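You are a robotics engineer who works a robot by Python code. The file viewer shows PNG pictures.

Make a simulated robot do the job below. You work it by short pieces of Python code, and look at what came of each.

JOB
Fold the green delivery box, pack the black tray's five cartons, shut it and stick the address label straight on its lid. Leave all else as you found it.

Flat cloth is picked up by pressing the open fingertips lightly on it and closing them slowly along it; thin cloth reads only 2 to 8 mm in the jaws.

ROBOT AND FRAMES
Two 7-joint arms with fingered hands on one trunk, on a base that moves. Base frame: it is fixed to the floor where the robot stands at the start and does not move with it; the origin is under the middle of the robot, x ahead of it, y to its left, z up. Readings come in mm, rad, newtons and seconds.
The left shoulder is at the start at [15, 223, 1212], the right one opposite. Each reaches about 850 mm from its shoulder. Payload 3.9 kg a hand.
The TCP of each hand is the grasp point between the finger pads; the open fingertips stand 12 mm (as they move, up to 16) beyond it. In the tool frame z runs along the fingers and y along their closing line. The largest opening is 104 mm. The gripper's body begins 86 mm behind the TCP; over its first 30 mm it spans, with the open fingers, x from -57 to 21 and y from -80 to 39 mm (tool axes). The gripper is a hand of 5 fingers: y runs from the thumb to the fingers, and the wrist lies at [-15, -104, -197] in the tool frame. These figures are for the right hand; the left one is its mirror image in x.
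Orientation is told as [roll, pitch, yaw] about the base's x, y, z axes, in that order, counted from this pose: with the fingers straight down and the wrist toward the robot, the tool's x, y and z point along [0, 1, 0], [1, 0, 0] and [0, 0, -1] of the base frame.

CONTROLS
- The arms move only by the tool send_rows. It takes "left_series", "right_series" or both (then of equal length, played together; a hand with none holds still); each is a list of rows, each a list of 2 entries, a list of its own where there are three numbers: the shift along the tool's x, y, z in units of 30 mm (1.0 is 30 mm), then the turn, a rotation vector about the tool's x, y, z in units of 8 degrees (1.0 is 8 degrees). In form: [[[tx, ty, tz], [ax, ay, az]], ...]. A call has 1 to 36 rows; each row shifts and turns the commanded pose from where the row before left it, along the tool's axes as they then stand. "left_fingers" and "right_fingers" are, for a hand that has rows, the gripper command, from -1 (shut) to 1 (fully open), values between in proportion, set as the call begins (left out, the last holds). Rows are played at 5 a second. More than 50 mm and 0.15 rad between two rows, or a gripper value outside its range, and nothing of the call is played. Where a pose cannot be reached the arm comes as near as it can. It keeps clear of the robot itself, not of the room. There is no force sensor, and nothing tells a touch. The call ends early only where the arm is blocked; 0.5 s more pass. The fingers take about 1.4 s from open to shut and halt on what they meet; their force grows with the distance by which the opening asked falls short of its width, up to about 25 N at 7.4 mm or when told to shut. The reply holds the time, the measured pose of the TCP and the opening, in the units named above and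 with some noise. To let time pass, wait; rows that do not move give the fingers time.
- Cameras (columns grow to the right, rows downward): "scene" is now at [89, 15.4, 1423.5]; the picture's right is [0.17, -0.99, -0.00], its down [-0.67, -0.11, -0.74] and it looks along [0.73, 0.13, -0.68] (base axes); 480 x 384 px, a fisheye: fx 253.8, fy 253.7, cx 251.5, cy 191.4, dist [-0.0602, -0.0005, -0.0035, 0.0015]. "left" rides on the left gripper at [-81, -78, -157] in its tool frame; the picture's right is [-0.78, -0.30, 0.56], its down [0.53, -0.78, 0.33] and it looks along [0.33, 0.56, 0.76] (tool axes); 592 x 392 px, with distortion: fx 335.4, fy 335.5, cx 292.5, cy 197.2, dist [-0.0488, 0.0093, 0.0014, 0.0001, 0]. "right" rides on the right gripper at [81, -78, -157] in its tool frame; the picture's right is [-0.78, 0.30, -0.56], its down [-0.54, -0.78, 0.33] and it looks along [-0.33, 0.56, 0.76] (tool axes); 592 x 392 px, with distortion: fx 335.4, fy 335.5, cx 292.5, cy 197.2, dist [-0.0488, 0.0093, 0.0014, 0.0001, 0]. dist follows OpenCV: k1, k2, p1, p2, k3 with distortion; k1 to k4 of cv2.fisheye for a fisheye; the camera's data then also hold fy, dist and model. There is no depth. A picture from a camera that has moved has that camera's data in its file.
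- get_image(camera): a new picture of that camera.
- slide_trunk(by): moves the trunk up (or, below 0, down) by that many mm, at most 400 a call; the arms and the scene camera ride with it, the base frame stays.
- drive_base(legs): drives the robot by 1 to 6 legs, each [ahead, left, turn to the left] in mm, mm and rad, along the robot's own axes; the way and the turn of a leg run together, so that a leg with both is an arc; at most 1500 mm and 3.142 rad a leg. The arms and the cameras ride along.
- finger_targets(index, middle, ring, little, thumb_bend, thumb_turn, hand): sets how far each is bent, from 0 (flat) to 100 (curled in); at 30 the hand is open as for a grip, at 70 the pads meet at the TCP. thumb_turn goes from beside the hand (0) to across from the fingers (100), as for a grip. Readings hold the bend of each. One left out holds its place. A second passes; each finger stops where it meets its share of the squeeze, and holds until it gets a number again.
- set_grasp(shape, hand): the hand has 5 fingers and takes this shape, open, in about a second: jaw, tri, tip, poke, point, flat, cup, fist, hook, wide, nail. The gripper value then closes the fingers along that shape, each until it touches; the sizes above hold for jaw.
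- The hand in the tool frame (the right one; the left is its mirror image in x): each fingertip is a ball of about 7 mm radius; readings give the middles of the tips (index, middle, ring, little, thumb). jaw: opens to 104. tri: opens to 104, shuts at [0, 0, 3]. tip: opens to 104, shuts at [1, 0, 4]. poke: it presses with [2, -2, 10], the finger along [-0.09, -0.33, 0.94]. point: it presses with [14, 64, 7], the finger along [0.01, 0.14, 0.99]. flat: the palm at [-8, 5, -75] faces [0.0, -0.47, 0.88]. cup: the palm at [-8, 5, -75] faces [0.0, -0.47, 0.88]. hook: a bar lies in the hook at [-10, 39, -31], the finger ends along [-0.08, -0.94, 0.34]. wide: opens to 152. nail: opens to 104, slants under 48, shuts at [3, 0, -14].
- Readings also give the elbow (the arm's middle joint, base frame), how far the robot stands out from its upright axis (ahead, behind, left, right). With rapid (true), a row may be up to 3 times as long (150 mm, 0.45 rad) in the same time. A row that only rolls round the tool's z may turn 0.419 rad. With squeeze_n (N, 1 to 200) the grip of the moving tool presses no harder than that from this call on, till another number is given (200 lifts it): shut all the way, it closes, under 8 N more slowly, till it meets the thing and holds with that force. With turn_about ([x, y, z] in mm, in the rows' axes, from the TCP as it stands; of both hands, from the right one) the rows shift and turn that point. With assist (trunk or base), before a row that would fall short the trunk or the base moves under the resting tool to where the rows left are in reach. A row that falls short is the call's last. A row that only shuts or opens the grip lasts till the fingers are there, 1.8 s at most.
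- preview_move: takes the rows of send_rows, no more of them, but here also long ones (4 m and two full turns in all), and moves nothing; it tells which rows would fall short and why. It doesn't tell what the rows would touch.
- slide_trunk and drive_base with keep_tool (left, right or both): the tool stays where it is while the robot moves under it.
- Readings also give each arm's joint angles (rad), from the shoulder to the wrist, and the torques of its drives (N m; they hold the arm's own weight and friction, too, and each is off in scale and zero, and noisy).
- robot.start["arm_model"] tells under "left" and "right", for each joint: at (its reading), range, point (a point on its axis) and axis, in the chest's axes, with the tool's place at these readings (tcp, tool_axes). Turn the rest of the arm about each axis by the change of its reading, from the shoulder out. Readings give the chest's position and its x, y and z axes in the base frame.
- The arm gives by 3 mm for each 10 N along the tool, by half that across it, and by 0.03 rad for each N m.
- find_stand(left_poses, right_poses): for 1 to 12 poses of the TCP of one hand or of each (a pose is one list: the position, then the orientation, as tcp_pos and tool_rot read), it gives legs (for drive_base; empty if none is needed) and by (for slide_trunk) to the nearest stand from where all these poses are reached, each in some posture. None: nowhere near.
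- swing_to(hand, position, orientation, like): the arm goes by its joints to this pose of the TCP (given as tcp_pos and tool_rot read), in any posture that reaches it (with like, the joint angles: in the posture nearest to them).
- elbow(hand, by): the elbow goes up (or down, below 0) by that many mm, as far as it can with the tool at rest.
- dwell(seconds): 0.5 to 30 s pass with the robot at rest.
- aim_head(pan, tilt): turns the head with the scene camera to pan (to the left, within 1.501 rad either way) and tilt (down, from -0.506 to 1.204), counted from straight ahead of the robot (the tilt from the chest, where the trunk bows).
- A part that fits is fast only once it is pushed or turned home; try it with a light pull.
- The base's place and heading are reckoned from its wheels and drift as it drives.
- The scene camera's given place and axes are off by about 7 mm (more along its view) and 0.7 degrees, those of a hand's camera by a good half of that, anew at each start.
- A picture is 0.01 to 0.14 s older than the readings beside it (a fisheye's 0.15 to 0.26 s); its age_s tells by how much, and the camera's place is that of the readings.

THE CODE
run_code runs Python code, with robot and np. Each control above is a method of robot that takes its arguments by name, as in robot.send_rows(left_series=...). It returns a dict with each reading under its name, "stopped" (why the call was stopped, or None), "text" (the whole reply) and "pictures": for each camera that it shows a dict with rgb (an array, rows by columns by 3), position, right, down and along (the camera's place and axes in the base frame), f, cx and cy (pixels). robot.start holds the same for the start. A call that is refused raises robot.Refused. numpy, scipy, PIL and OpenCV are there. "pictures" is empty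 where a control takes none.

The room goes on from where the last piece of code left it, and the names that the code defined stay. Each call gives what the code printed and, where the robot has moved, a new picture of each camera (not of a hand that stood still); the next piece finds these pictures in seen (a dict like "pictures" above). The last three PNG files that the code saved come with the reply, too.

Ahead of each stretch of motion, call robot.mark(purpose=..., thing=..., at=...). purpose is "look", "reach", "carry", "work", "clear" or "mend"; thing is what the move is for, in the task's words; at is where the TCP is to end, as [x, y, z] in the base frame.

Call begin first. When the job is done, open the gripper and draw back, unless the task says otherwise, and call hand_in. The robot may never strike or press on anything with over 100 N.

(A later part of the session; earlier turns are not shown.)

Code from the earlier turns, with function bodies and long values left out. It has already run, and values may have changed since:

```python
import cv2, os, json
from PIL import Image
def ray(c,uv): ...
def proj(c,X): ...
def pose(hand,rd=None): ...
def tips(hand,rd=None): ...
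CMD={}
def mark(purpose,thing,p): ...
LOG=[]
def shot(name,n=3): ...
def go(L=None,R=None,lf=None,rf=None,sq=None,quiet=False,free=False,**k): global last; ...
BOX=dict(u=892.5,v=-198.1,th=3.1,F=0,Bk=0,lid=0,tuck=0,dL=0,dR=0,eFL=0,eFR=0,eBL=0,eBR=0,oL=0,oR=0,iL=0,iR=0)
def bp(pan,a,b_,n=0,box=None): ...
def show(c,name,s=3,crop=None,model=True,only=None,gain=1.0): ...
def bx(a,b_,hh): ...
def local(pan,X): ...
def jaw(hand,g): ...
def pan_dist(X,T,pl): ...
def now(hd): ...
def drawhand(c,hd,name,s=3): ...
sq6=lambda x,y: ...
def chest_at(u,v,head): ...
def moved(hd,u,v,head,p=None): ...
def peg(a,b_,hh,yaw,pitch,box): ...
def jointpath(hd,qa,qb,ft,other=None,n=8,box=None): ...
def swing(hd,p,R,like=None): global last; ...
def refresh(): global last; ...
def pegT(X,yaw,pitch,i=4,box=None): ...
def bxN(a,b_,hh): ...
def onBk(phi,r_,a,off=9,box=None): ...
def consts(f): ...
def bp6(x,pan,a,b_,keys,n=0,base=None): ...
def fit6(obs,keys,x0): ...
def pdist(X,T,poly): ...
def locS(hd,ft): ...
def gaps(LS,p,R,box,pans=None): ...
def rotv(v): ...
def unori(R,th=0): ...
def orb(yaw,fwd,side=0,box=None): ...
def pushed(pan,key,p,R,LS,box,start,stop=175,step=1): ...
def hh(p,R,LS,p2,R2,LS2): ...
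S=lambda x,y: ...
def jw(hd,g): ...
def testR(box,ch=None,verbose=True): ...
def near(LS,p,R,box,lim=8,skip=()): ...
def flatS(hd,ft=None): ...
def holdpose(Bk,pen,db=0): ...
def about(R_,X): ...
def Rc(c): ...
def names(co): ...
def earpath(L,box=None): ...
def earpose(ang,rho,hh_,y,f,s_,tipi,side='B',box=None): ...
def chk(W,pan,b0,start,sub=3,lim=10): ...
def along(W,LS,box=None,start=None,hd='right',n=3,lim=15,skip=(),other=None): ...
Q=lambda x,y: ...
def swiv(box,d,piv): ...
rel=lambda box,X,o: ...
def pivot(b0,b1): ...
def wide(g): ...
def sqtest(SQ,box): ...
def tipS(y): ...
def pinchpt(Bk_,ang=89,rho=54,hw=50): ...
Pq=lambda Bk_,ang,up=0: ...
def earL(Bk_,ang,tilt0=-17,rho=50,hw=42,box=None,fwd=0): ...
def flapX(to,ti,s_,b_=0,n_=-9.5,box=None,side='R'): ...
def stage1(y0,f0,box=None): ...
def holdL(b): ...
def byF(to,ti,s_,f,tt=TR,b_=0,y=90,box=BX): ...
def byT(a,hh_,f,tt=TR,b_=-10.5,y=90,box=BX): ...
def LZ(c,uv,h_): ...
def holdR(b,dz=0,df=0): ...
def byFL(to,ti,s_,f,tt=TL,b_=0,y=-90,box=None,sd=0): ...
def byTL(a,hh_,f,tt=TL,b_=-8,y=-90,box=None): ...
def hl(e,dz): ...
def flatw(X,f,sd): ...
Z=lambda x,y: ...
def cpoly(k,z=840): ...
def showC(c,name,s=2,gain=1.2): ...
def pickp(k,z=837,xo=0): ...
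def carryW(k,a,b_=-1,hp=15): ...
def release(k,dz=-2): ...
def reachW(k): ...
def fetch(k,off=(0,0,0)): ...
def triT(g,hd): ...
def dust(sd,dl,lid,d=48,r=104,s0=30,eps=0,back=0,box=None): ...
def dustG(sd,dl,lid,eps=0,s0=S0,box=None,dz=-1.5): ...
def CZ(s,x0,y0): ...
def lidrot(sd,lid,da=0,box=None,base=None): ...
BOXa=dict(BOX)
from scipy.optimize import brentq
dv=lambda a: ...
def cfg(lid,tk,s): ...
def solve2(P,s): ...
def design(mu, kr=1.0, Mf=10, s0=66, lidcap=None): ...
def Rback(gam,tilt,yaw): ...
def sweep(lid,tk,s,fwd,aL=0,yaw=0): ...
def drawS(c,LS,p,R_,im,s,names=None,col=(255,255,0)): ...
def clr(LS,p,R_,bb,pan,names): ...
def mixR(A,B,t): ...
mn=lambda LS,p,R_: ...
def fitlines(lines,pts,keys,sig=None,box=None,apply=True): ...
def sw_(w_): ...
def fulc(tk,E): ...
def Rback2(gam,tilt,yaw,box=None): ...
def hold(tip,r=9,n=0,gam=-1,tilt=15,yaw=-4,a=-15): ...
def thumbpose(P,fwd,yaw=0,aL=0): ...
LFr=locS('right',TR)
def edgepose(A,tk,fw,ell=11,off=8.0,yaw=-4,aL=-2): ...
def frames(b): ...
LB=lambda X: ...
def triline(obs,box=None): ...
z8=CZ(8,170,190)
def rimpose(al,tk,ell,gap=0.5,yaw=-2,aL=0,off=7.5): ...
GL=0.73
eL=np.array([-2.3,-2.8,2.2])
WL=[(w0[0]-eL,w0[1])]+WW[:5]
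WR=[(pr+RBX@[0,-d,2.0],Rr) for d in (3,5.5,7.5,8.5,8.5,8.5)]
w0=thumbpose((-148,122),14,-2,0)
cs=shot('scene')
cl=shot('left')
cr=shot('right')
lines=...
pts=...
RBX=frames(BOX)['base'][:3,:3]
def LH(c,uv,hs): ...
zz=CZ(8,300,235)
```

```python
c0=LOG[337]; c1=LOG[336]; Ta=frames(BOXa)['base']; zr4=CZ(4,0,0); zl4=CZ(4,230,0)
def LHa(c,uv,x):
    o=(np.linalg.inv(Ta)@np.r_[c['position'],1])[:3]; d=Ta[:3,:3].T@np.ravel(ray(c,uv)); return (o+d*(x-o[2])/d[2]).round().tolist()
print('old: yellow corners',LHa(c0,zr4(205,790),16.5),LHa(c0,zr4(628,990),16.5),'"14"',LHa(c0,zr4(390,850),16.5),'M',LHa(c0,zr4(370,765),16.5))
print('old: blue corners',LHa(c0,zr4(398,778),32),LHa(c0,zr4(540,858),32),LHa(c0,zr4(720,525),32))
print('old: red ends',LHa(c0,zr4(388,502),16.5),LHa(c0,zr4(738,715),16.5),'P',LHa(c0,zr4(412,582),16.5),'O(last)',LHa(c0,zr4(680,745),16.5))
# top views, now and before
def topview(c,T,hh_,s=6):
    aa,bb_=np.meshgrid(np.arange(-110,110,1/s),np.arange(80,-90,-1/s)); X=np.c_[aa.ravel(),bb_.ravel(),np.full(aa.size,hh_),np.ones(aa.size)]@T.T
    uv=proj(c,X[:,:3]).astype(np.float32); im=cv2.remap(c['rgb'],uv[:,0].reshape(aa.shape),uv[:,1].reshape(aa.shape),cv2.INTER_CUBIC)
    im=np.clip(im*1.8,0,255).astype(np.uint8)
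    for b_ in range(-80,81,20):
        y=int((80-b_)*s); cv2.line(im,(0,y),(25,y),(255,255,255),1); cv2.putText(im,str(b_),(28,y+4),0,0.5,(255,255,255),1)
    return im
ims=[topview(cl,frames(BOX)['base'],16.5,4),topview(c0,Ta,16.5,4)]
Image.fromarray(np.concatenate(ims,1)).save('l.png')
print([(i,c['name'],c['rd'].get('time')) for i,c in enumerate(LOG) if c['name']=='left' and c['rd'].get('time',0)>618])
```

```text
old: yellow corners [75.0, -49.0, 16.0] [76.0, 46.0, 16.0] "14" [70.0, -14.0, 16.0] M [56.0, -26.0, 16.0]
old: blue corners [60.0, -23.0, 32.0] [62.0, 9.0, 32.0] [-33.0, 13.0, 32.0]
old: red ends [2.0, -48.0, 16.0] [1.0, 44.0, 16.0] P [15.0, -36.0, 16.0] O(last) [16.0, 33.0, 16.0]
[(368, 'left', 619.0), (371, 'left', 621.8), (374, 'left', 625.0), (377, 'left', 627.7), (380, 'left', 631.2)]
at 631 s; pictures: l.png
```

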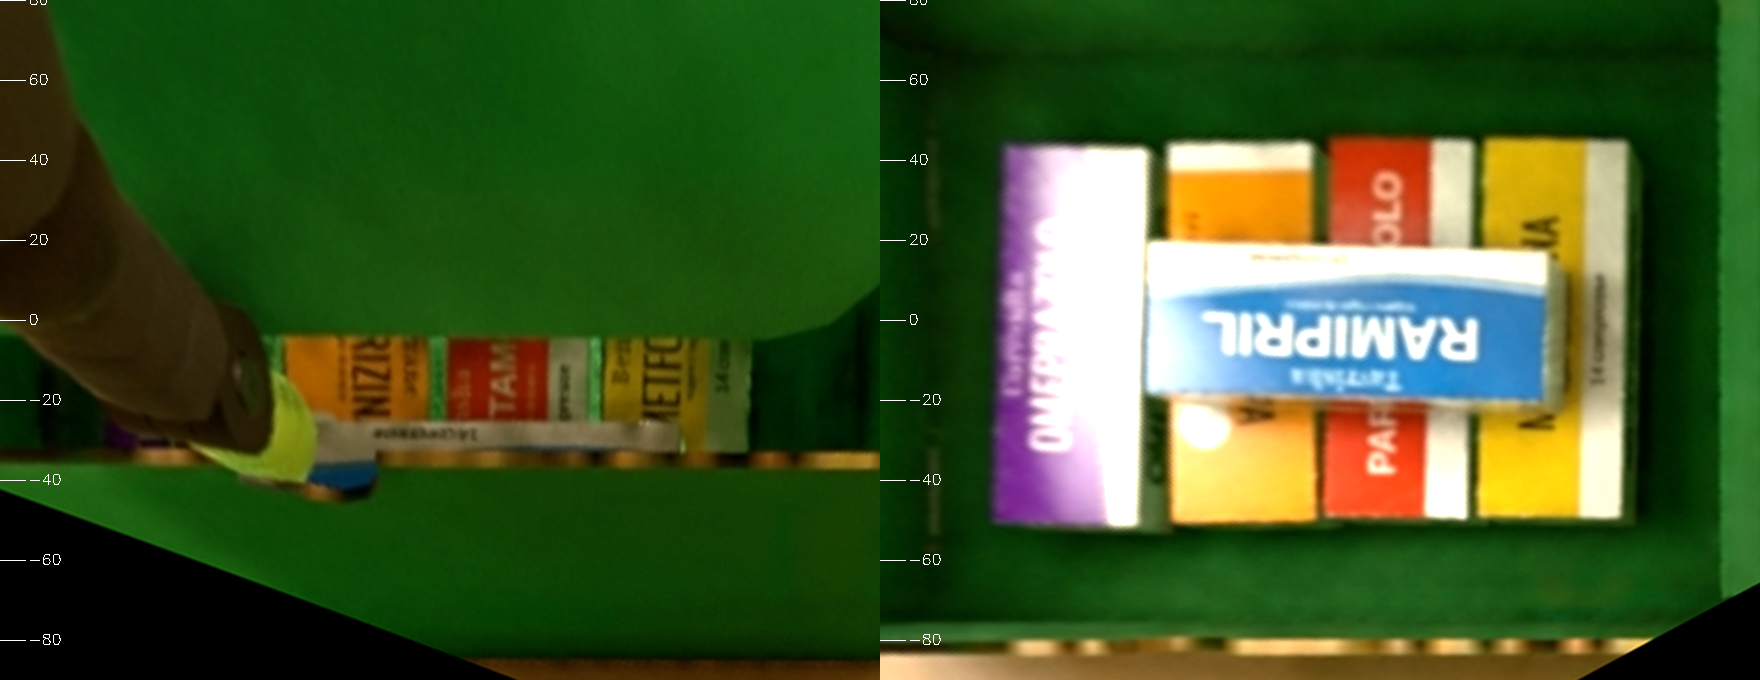

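```python
HB=np.array([76+79*np.cos(np.radians(BOX['Bk'])),79*np.sin(np.radians(BOX['Bk']))])
TL=((tips('left')-pose('left')[0])@pose('left')[1]); print(TL.round(1).tolist()); LFl=locS('left',TL)
eL=pose('left')[0]-CMD['left'][0]; print(eL, unori(CMD['left'][1],BOX['th']))
print('now',clr(LFl,*pose('left'),BOX,'lid',('Itip','Mtip','Rtip','palm','Tp')),clr(LFl,*pose('left'),BOX,'tuck',('Ttip','Td','Tp')))
def inpose(al,P,gap=0,yaw=-1.5,aL=-1):
    bb=dict(BOX,lid=180-al-BOX['Bk']); Tl=np.linalg.inv(frames(bb)['lid'])
    def f(fw):
        p,R_=thumbpose(P,fw,yaw,aL); return min(-(Tl@np.r_[p+R_@x,1])[2] for x in TL[:3])-8.5-gap
    fw=brentq(f,-15,45); p,R_=thumbpose(P,fw,yaw,aL)
    # tuck angle at which the flap just touches the thumb's tip or straight shaft
    sh=np.array([P+l_*dv(90+fw) for l_ in np.arange(0,30,1.0)]); C=cfg(bb['lid'],0,0)[1]
    for tk in np.arange(125,60,-0.25):
        u_=dv(180-al+tk); t=np.clip((sh-C)@u_,0,71); d=np.linalg.norm(sh-(C+t[:,None]*u_),axis=1)
        if d.min()<8.8: break
    bb['tuck']=tk; return (p,R_),fw,bb,cfg(bb['lid'],tk,0)[2],(Tl@np.r_[p+R_@TL[1],1])[1]-155
INS=[(37,(-81,90)),(34,(-78,88)),(31,(-77,87)),(28,(-77,87)),(24,(-78,87)),(20,(-80,87)),(17,(-82,87))]
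for al,P in INS:
    (p,R_),fw,bb,T_,r_=inpose(al,np.array(P,float))
    print(al,P,'fwd %.1f tuck %.0f r %.0f'%(fw,bb['tuck'],r_),'rim',T_.round(1),clr(LFl,p,R_,bb,'lid',('Td','Tp','palm')),clr(LFl,p,R_,bb,'F',('Ttip',)),hh(p,R_,LFl,*pose('right'),LFr))
```

```text
[[-5.9, 52.5, 4.4], [11.0, 53.3, 4.0], [26.8, 53.0, 0.5], [42.3, 49.3, -14.4], [-0.1, -50.9, 4.3]]
[-3.8 -1.9  1.5] [-1.5 25.8 -0. ]
now {'Itip': -0.6, 'Mtip': 0.6, 'Rtip': 2.2, 'palm': 19.3, 'Tp': 39.1} {'Ttip': 8.6, 'Td': -4.5, 'Tp': 14.9}
37 (-81, 90) fwd 24.3 tuck 102 r 78 rim [-77.5 103.2] {'Td': 37.8, 'Tp': 31.1, 'palm': 16.2} {'Ttip': 5.6} (55, 'Mtip', 'Ip')
34 (-78, 88) fwd 20.2 tuck 109 r 67 rim [-70.6  92.9] {'Td': 25.8, 'Tp': 18.0, 'palm': 18.9} {'Ttip': 3.1} (49, 'Mtip', 'Ip')
31 (-77, 87) fwd 17.5 tuck 111 r 61 rim [-68.7  85. ] {'Td': 16.2, 'Tp': 9.7, 'palm': 24.4} {'Ttip': 2.0} (46, 'Mtip', 'Ip')
28 (-77, 87) fwd 15.0 tuck 111 r 58 rim [-69.4  77.8] {'Td': 7.5, 'Tp': 3.4, 'palm': 31.3} {'Ttip': 2.0} (45, 'Mtip', 'Ip')
24 (-78, 87) fwd 12.4 tuck 109 r 55 rim [-70.9  68.2] {'Td': -0.4, 'Tp': -1.9, 'palm': 41.0} {'Ttip': 2.1} (45, 'Rtip', 'Id')
20 (-80, 87) fwd 10.4 tuck 107 r 54 rim [-72.9  58.5] {'Td': -3.0, 'Tp': -0.8, 'palm': 50.8} {'Ttip': 2.4} (46, 'Rtip', 'Id')
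17 (-82, 87) fwd 9.0 tuck 104 r 54 rim [-75.4  51.2] {'Td': -3.1, 'Tp': 4.8, 'palm': 58.0} {'Ttip': 3.1} (48, 'Rtip', 'Id')
at 631 s; pictures: none, as the robot has not moved
```

```python
TL0=TL.copy()
for g in (0.46,0.35,0.25):
    TL=jaw('left',g); TL[4]=[0,-7.5-26*(g+1)-1.0,3.6]; TL[:3,1]+=1; LFl=locS('left',TL); print('g',g,'w',52*(g+1))
    for al,P in [(34,(-78,88)),(28,(-77,87)),(24,(-78,87)),(20,(-80,87)),(17,(-82,87))]:
        (p,R_),fw,bb,T_,r_=inpose(al,np.array(P,float))
        print('  ',al,P,'fwd %.1f tuck %.0f r %.0f'%(fw,bb['tuck'],r_),'rim',T_.round(1),clr(LFl,p,R_,bb,'lid',('Td','Tp','palm','Id','Ltip')),'TCP',LB(p))
print('TCP now',LB(pose('left')[0]))
```

```text
g 0.46 w 75.92
   34 (-78, 88) fwd 31.0 tuck 109 r 88 rim [-70.9  93. ] {'Td': 44.0, 'Tp': 37.9, 'palm': 22.2, 'Id': 3.9, 'Ltip': 7.9} TCP [ -0. -40. 115.]
   28 (-77, 87) fwd 21.7 tuck 111 r 74 rim [-69.4  77.8] {'Td': 22.3, 'Tp': 17.9, 'palm': 29.8, 'Id': 5.9, 'Ltip': 12.8} TCP [  0.1 -35.2 107.5]
   24 (-78, 87) fwd 17.7 tuck 109 r 69 rim [-70.9  68.2] {'Td': 13.1, 'Tp': 11.3, 'palm': 38.8, 'Id': 6.8, 'Ltip': 15.0} TCP [  0.1 -34.8 104.5]
   20 (-80, 87) fwd 14.5 tuck 107 r 67 rim [-72.9  58.5] {'Td': 7.4, 'Tp': 8.8, 'palm': 48.3, 'Id': 7.4, 'Ltip': 16.7} TCP [  0.2 -35.9 102.1]
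   17 (-82, 87) fwd 12.4 tuck 104 r 67 rim [-75.4  51.2] {'Td': 4.7, 'Tp': 11.0, 'palm': 55.5, 'Id': 7.8, 'Ltip': 17.8} TCP [  0.2 -37.4 100.5]
g 0.35 w 70.2
   34 (-78, 88) fwd 41.0 tuck 109 r 105 rim [-70.9  93. ] {'Td': 55.7, 'Tp': 52.5, 'palm': 32.7, 'Id': 3.0, 'Ltip': 4.6} TCP [ -0.2 -47.5 119.3]
   28 (-77, 87) fwd 26.4 tuck 111 r 83 rim [-69.4  77.8] {'Td': 29.7, 'Tp': 25.7, 'palm': 29.7, 'Id': 5.7, 'Ltip': 11.3} TCP [ -0.  -39.5 109.6]
   24 (-78, 87) fwd 21.1 tuck 109 r 77 rim [-70.9  68.2] {'Td': 18.9, 'Tp': 17.3, 'palm': 37.9, 'Id': 6.7, 'Ltip': 14.0} TCP [  0.  -38.6 106.1]
   20 (-80, 87) fwd 17.2 tuck 107 r 74 rim [-72.9  58.5] {'Td': 11.6, 'Tp': 13.5, 'palm': 47.2, 'Id': 7.4, 'Ltip': 16.0} TCP [  0.1 -39.4 103.3]
   17 (-82, 87) fwd 14.6 tuck 104 r 74 rim [-75.4  51.2] {'Td': 8.0, 'Tp': 14.4, 'palm': 54.4, 'Id': 7.8, 'Ltip': 17.2} TCP [  0.1 -40.7 101.5]
g 0.25 w 65.0
Traceback (most recent call last):
  File "code331", line 5, in <module>
    (p,R_),fw,bb,T_,r_=inpose(al,np.array(P,float))
                       ~~~~~~^^^^^^^^^^^^^^^^^^^^^^
  File "code330", line 9, in inpose
    fw=brentq(f,-15,45); p,R_=thumbpose(P,fw,yaw,aL)
ValueError: f(a) and f(b) must have different signs
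at 631 s; pictures: none, as the robot has not moved
```

```python
GL=0.46; TL=jaw('left',GL); TL[4]=[0,-7.5-26*(GL+1)-1.0,3.6]; TL[:3,1]+=1; LFl=locS('left',TL)
(p1,R1),fw,bb,T_,r_=inpose(29,np.array([-77,88.]))
pl,Rl=CMD['left']; W=[((pl+p1-eL)/2+RBX@[0,1,1],mixR(Rl,R1,0.4)),(p1-eL,R1)]
mark('work','tuck flap of the green delivery box (into the box)',W[-1][0])
go(L=W,lf=GL,v=3.5,w=2)
cs=shot('scene'); cl=shot('left'); cr=shot('right')
BOX.update(lid=bb['lid'],tuck=bb['tuck'])
print('thumb',LB(tips('left')[4]),'fingers',LB(tips('left')[1]),'R',LB(tips('right')[0]),LB(tips('right')[4]))
show(cl,'l.png',2,gain=2.4,only=('lid','tuck','F','oR','oL')); show(cl,'l2.png',4,(290,60,592,392),gain=2.6,model=False); show(cs,'s.png',8,(170,190,300,290),gain=2.0,only=('lid','tuck','oR','oL','F'))
```

```text
left at [ 762.3 -163.6  941.8] err [-0.1 -2.8 12.4] rot err [ 2.9 -2.3 -0.4] w 83.3 elbow [ 353.2 -211.6 1015.5] tq [2.26, 4.5, -0.16, -2.0, 2.77, -1.21, -0.01]
thumb [  3.7 -65.3  99.3] fingers [ -5.5  13.7 138.9] R [-35.8  80.3  76.9] [87.4 83.  72.3]
at 633 s; pictures: scene, left, l.png, l2.png, s.png
```

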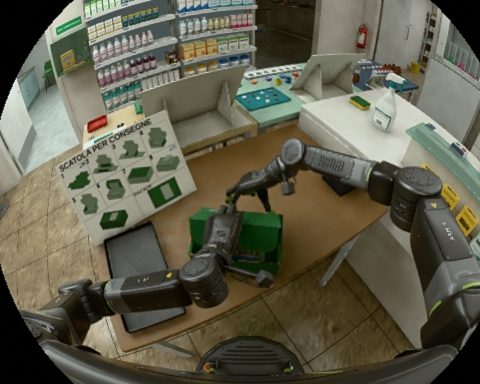

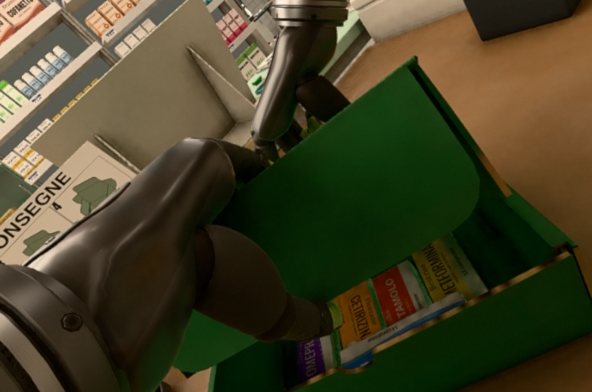

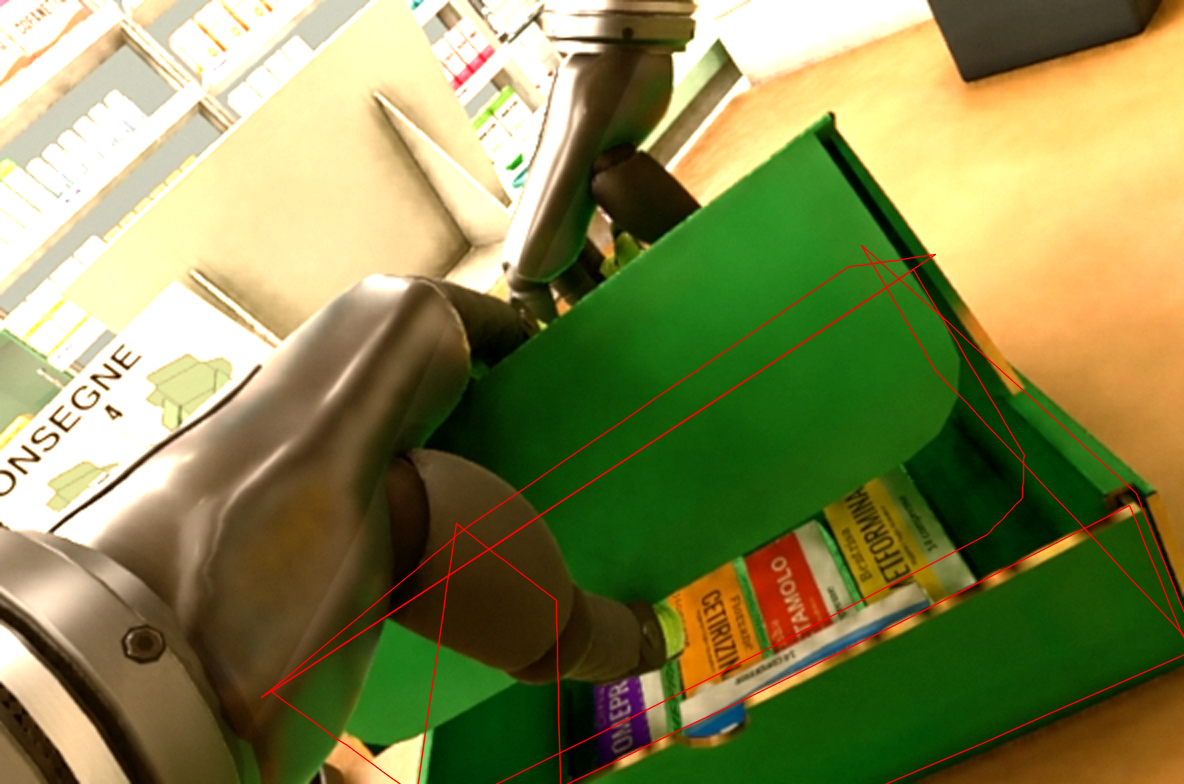

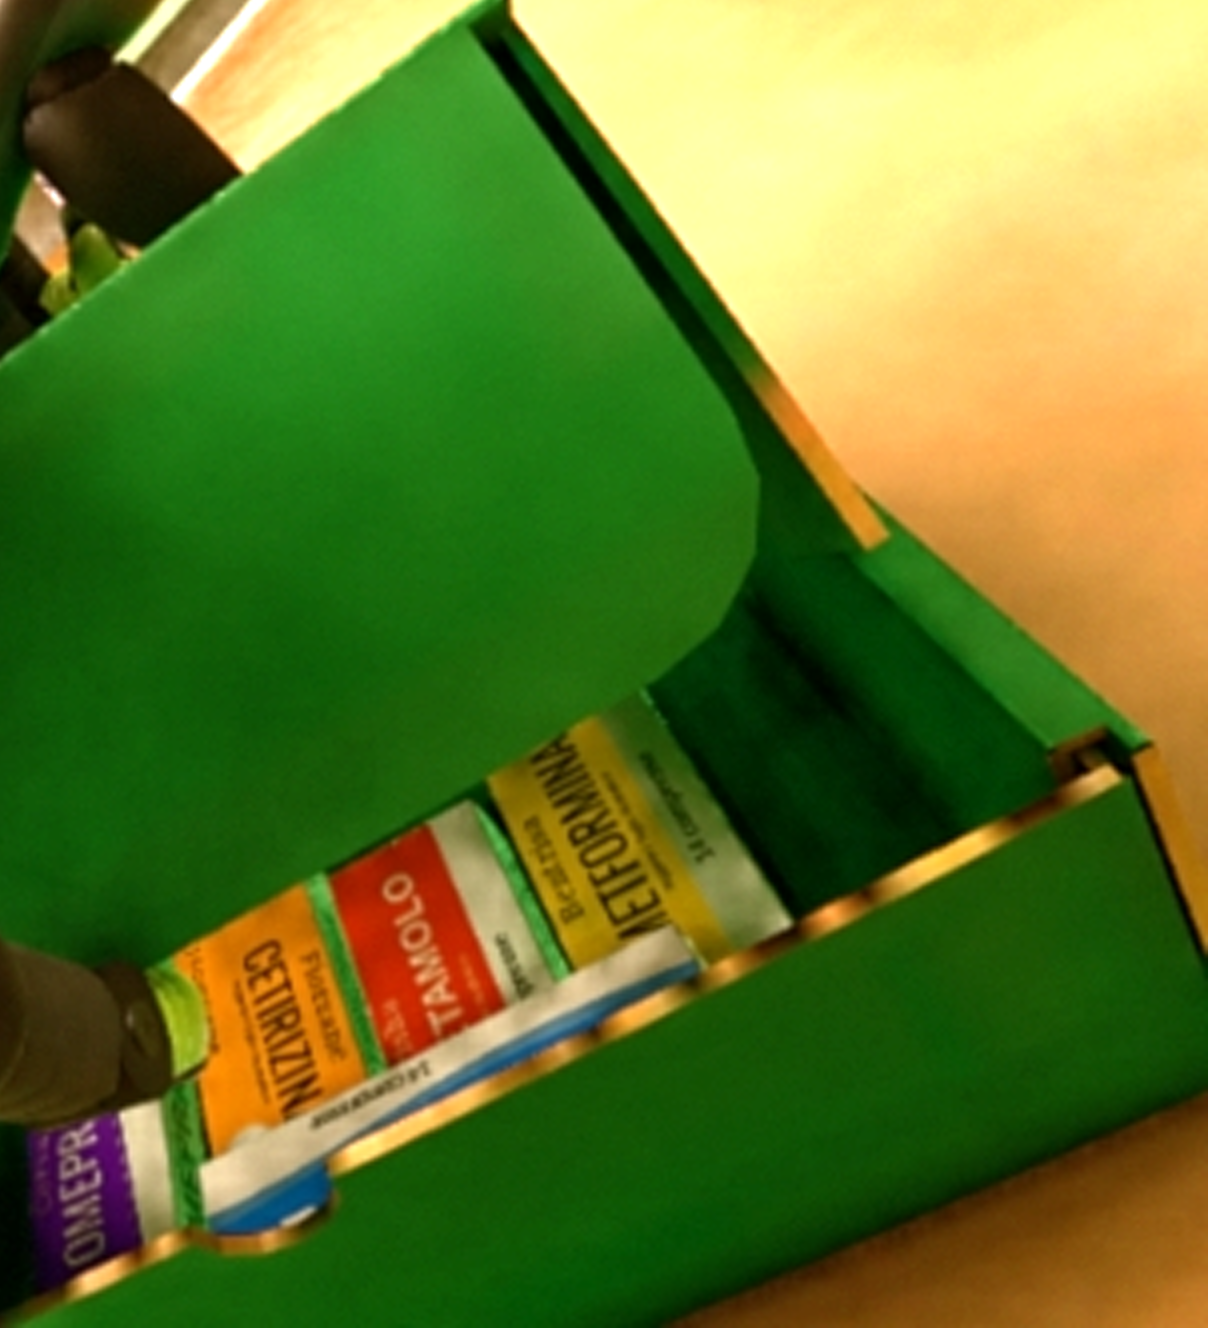

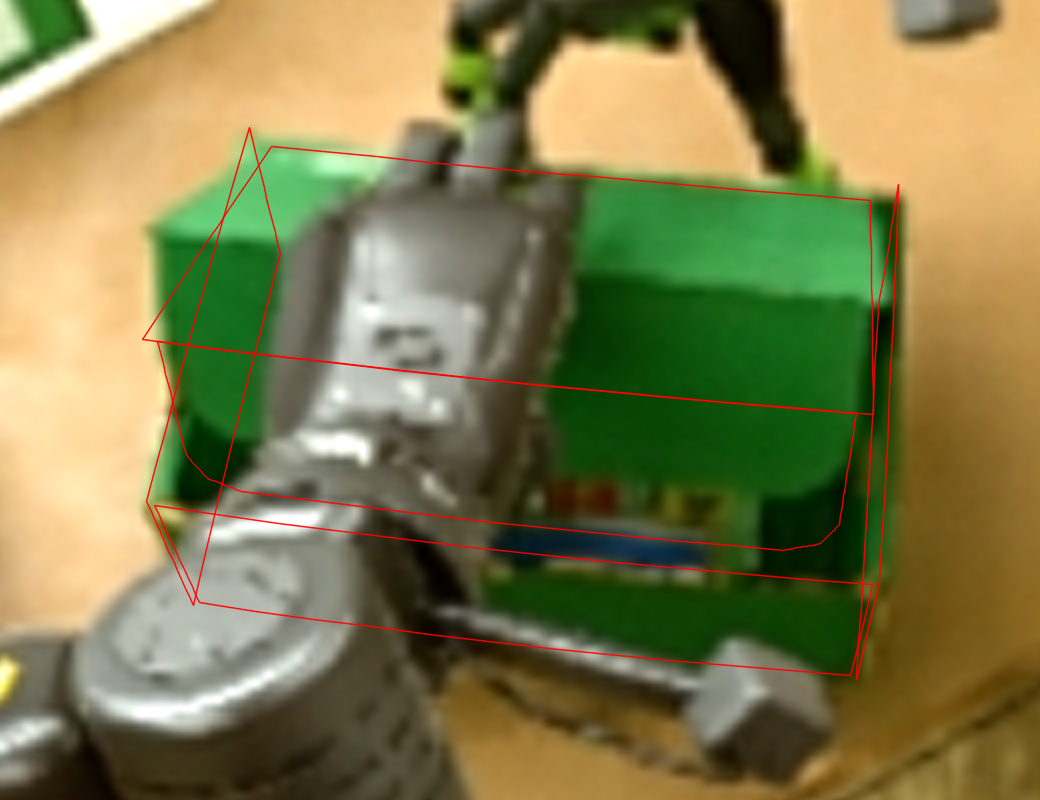

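```python
pa,Ra=pose('left'); print(((tips('left')-pa)@Ra).round(1).tolist())
mark('mend','tuck flap of the green delivery box (ease off the wedged lid)',pa)
e0=np.array([-3.0,-2.0,2.0])
go(L=[(pa-e0,Ra)],v=7,w=2)
cs=shot('scene'); cl=shot('left')
pa,Ra=pose('left'); print(((tips('left')-pa)@Ra).round(1).tolist(), unori(Ra,BOX['th']))
print('thumb',LB(tips('left')[4]),'fingers',LB(tips('left')[1]),'R',LB(tips('right')[0]),LB(tips('right')[4]))
BOX.update(lid=137-BOX['Bk'],tuck=112)
show(cl,'l.png',2,gain=2.4,only=('lid','tuck','F','oR','oL')); show(cs,'s.png',8,(170,190,300,290),gain=2.0,only=('lid','tuck','oR','oL','F'))
```

```text
[[-6.1, 51.1, 4.4], [10.7, 50.9, 3.4], [28.5, 49.0, 0.9], [41.2, 47.8, -14.4], [-1.0, -37.2, 4.8]]
left at [ 762.2 -163.2  940.8] err [-3.1 -1.6  1. ] rot err [ 0.  -0.  -0.2] w 37.6 elbow [ 350.8 -213.4 1017.8] tq [10.03, 1.97, 3.98, 3.77, -0.83, 0.25, 0.0]
[[-5.9, 25.5, 3.5], [10.5, 25.5, 3.9], [26.9, 40.1, -0.4], [42.1, 41.1, -12.0], [-0.4, -26.4, 3.1]] [-2.  25.9 -0.1]
thumb [  3.  -56.  104.5] fingers [ -6.3  -8.6 126.4] R [-34.6  80.2  76.3] [84.4 82.3 69.9]
at 635 s; pictures: scene, right, left, l.png, s.png
```

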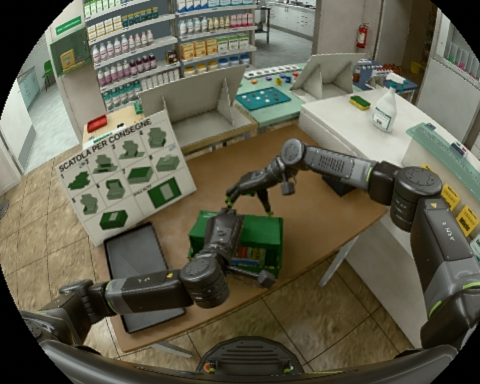

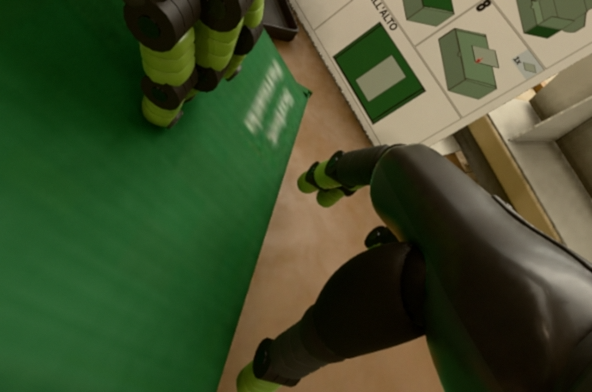

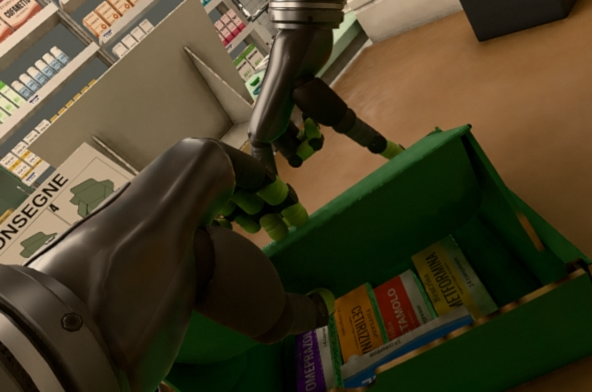

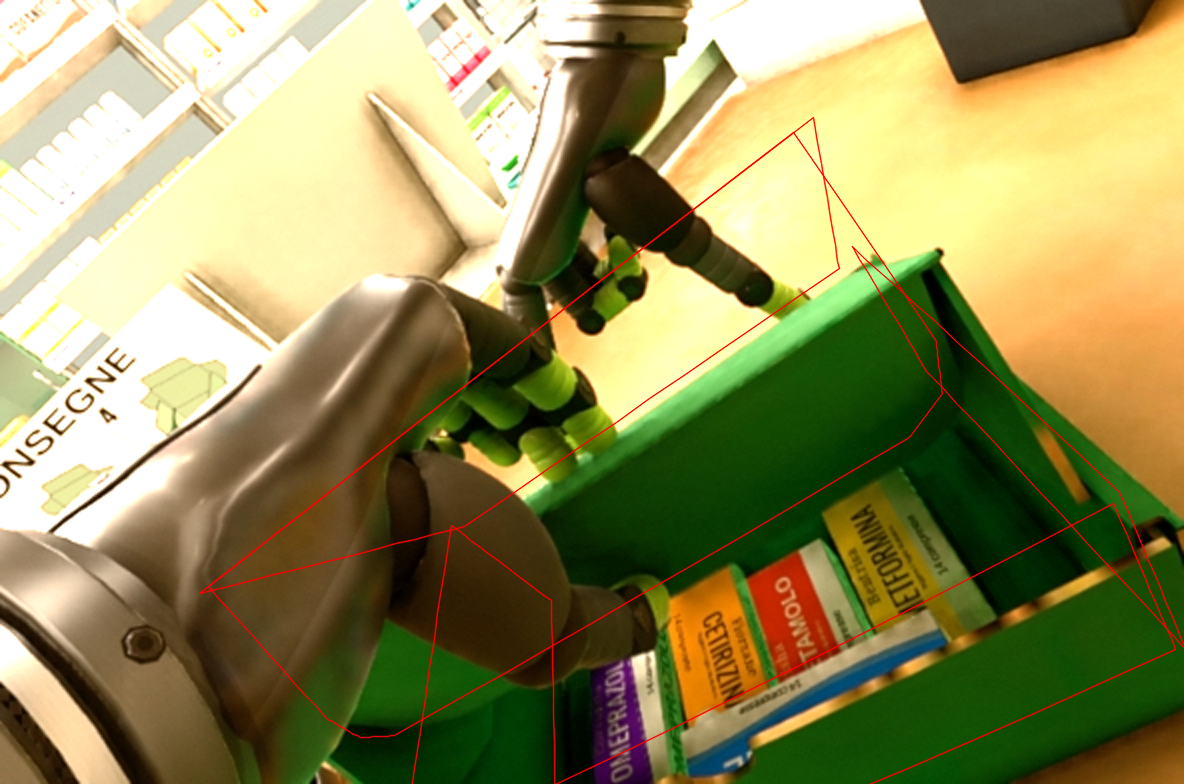

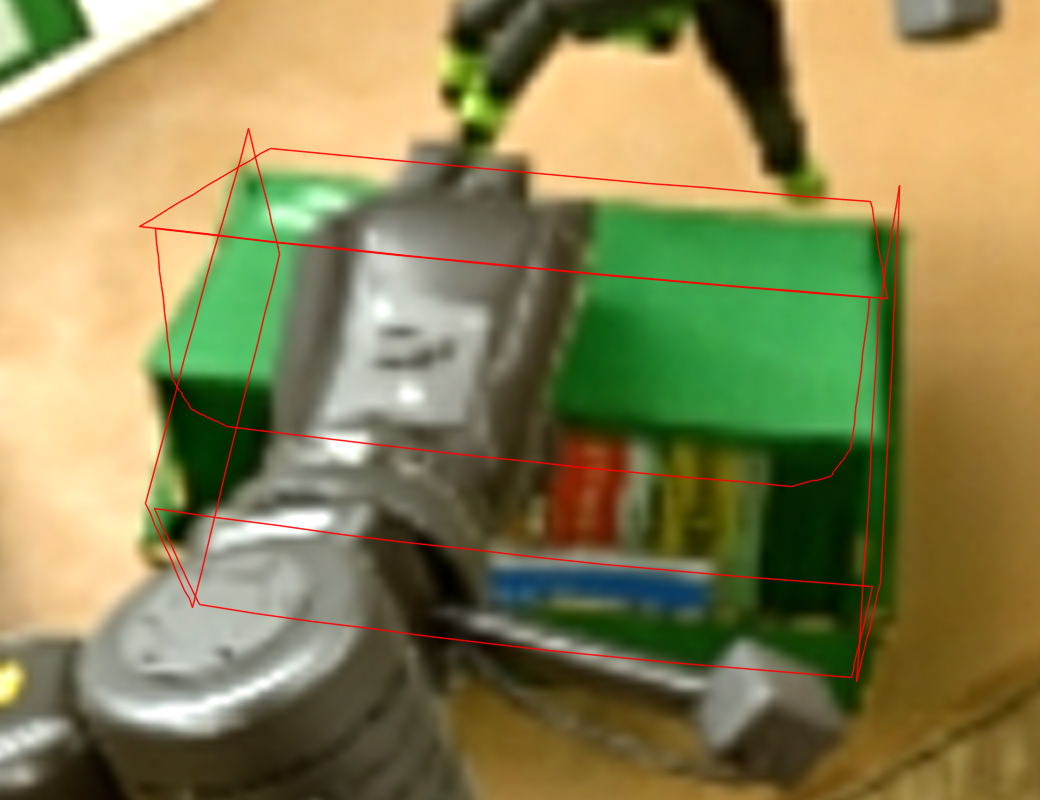

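```python
cr=shot('right')
BOX.update(lid=151-BOX['Bk'],tuck=148)
lines=[(cl,'lid',(-100,303,-1.5),(100,303,-1.5),[Q(560,513),Q(700,415),Q(880,292)]),
(cs,'lid',(-100,303,-1.5),(100,303,-1.5),[z8(200,374),z8(650,425),z8(830,440)]),
(cs,'base',(-110,-77.5,-1.5),(110,-77.5,-1.5),[z8(560,683),z8(660,692)]),
(cl,'F',(-110,-152,0),(110,-152,0),[Q(780,730),Q(950,649),Q(1120,567)]),
(cl,'base',(-110,-77.5,-1.5),(110,-77.5,-1.5),[Q(1040,772),Q(1170,716)]),
(cr,'lid',(-100,155,-1.5),(100,155,-1.5),[Q(590,260),Q(520,480),Q(455,730)]),
(cs,'lid',(-100,155,-1.5),(100,155,-1.5),[z8(330,177),z8(640,205),z8(800,220)])]
pts=[(cl,'lid',(107.5,303,-1.5),Q(942,250)),(cr,'oL',(-198,77.4,-1.5),Q(623,183)),
(cs,'oL',(-198,77.4,-1.5),z8(238,166)),(cs,'oR',(198,77.4,-1.5),z8(907,230)),(cl,'F',(114.5,-152,0),Q(1171,541)),(cs,'base',(118,-77.5,-1.5),z8(855,712)),(cs,'oL',(-198,-77.4,-1.5),z8(140,540)),(cs,'lid',(-107.5,303,-1.5),z8(143,366))]
fitlines(lines,pts,['u','v','th','lid','Bk','F'],dict(Bk=3,F=3,th=2))
RBX=frames(BOX)['base'][:3,:3]; Ti=np.linalg.inv(frames(BOX)['base'])
HB=np.array([76+79*np.cos(np.radians(BOX['Bk'])),79*np.sin(np.radians(BOX['Bk']))])
print('crease',LB(bp('tuck',0,303)),'hinge',LB(bp('lid',0,155)),'Ftop',LB(bp('F',0,-152)),'corner FR',bx(118,-78,0))
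print('thumb',LB(tips('left')[4]),'fingers',LB(tips('left')[0]),'TCP',LB(pose('left')[0]),'R',LB(tips('right')[0]),LB(tips('right')[4]))
print('thumb in tuck frame',local('tuck',tips('left')[4])-[0,303,0])
show(cl,'l.png',2,gain=2.4,only=('lid','tuck','F','oR','oL')); show(cr,'r.png',2,gain=1.3,only=('lid','tuck','F','oR','oL'))
```

```text
{'u': 772.2, 'v': -146.1, 'th': -35.0, 'lid': 58.5, 'Bk': 91.8, 'F': 88.5} res [ 1.5 -0.1 -0.7 -0.1  0.8  1.1 -1.3 -1.2 -1.8 -0.8  0.6 -0.   0.2  0.7  2.2 -2.5  0.1  0.4  0.9  1.5 -0.1  1.1 -1.6 -0.4 -0.9 -0.4 -2.4 -1.1 -0.6  1.3  0.5
 -0.5  0.4 -0.9  0.1]
crease [  0.  -55.1 152.3] hinge [ 0.  73.5 79. ] Ftop [  0. -78.  76.] corner FR [ 824.2 -277.7  822. ]
thumb [  0.9 -42.1 104.5] fingers [  8.7   4.4 126.8] TCP [  1.6 -19.7 118.8] R [-34.7  94.7  76.3] [84.3 95.  69.9]
thumb in tuck frame [  0.9  48.2 -11.2]
at 637 s; pictures: l.png, r.png
```

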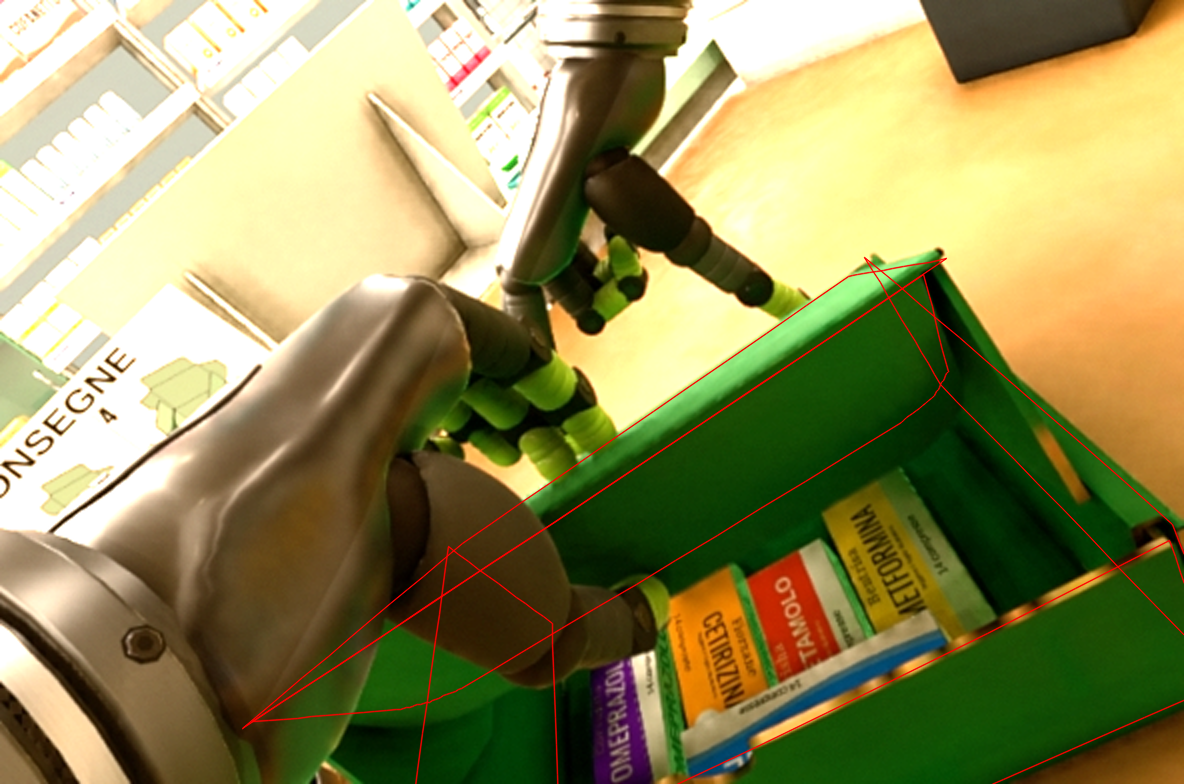

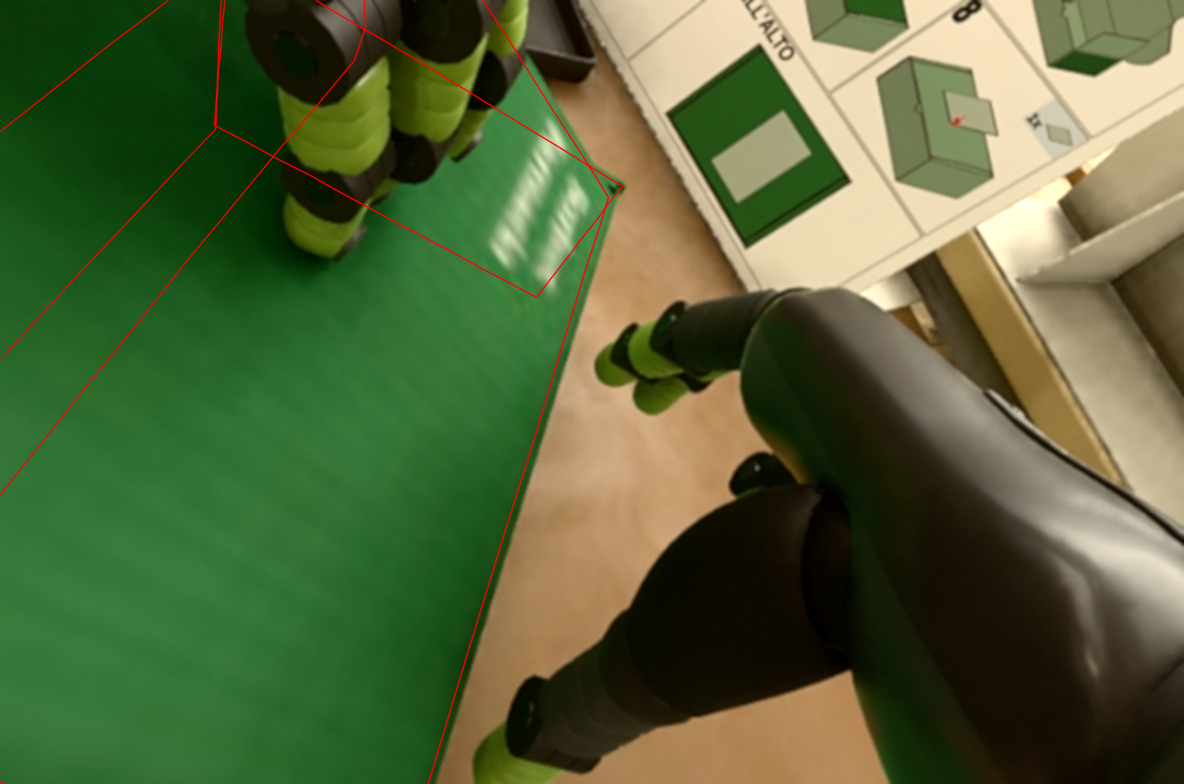

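```python
eL=pose('left')[0]-CMD['left'][0]
GL=0.46; TL=jaw('left',GL); TL[4]=[0,-7.5-26*(GL+1)-1.0,3.6]; TL[:3,1]+=0.5; LFl=locS('left',TL)
(p1,R1),fw,bb,T_,r_=inpose(26,np.array([-70,91.]),aL=1); print(fw,bb['tuck'],T_,LB(p1),clr(LFl,p1,R1,bb,'lid',('Td','Tp','palm')))
(p2,R2),fw,bb,T_,r_=inpose(20.5,np.array([-77,87.5]),aL=1); print(fw,bb['tuck'],T_,LB(p2),clr(LFl,p2,R2,bb,'lid',('Td','Tp','palm')))
pl,Rl=CMD['left']; pr,Rr=CMD['right']
mark('work','lid and tuck flap of the green delivery box',p2)
go(L=[(pl+RBX@[0,-1,-3],Rl)],R=[(pr+RBX@[0,-12,-1],Rr)],lf=-0.12,v=7,w=2)
print('thumb',LB(tips('left')[4]),'fingers',LB(tips('left')[1]),'R',LB(tips('right')[0]),LB(tips('right')[4]))
go(L=[(p1-eL,R1),(p2-eL,R2)],lf=GL,v=6,w=3)
cs=shot('scene'); cl=shot('left')
BOX.update(lid=bb['lid'],tuck=bb['tuck'])
print('thumb',LB(tips('left')[4]),'fingers',LB(tips('left')[1]),'R',LB(tips('right')[0]),LB(tips('right')[4]))
show(cl,'l.png',2,gain=2.4,only=('lid','tuck','F','oR','oL')); show(cs,'s.png',8,(170,190,300,290),gain=2.0,only=('lid','tuck','oR','oL','F'))
```

```text
15.391296231269747 114.0 [-62.   72.9] [  2.1 -26.2 106.8] {'Td': 8.8, 'Tp': 6.5, 'palm': 38.1}
15.052472446683765 106.25 [-70.4  60. ] [  2.1 -33.1 103. ] {'Td': 8.6, 'Tp': 9.6, 'palm': 47.3}
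left at [ 762.9 -165.   937.5] err [-1.9 -2.5  0.7] rot err [-0.1  0.1 -0.2] w 49.3 elbow [ 354.2 -211.3 1015.6] tq [8.99, 2.88, 4.03, 3.6, -0.98, 0.29, 0.05]
right at [843.3 -87.3 894.7] err [ 3.3  1.7 -0.2] rot err [ 0.2  0.1 -0.1] w 98.4 elbow [1010.4 -409.5 1187.3] tq [23.57, -0.54, 7.79, 2.59, 1.02, -0.2, 0.04]
thumb [  1.8 -49.8  96.7] fingers [ -6.9   7.5 124.4] R [-33.5  84.3  74.6] [84.4 85.5 67.2]
left at [ 755.3 -173.9  926.9] err [-2.8 -0.9  2.9] rot err [ 0.  -0.2 -0.2] w 80.8 elbow [ 369.2 -208.1 1017. ] tq [8.14, 2.14, 2.78, 3.6, -0.34, 0.21, 0.06]
thumb [  0.4 -77.6  90.1] fingers [ -7.1  15.3 113.7] R [-37.7  84.1  74.8] [80.4 82.8 67.7]
at 641 s; pictures: scene, right, left, l.png, s.png
```

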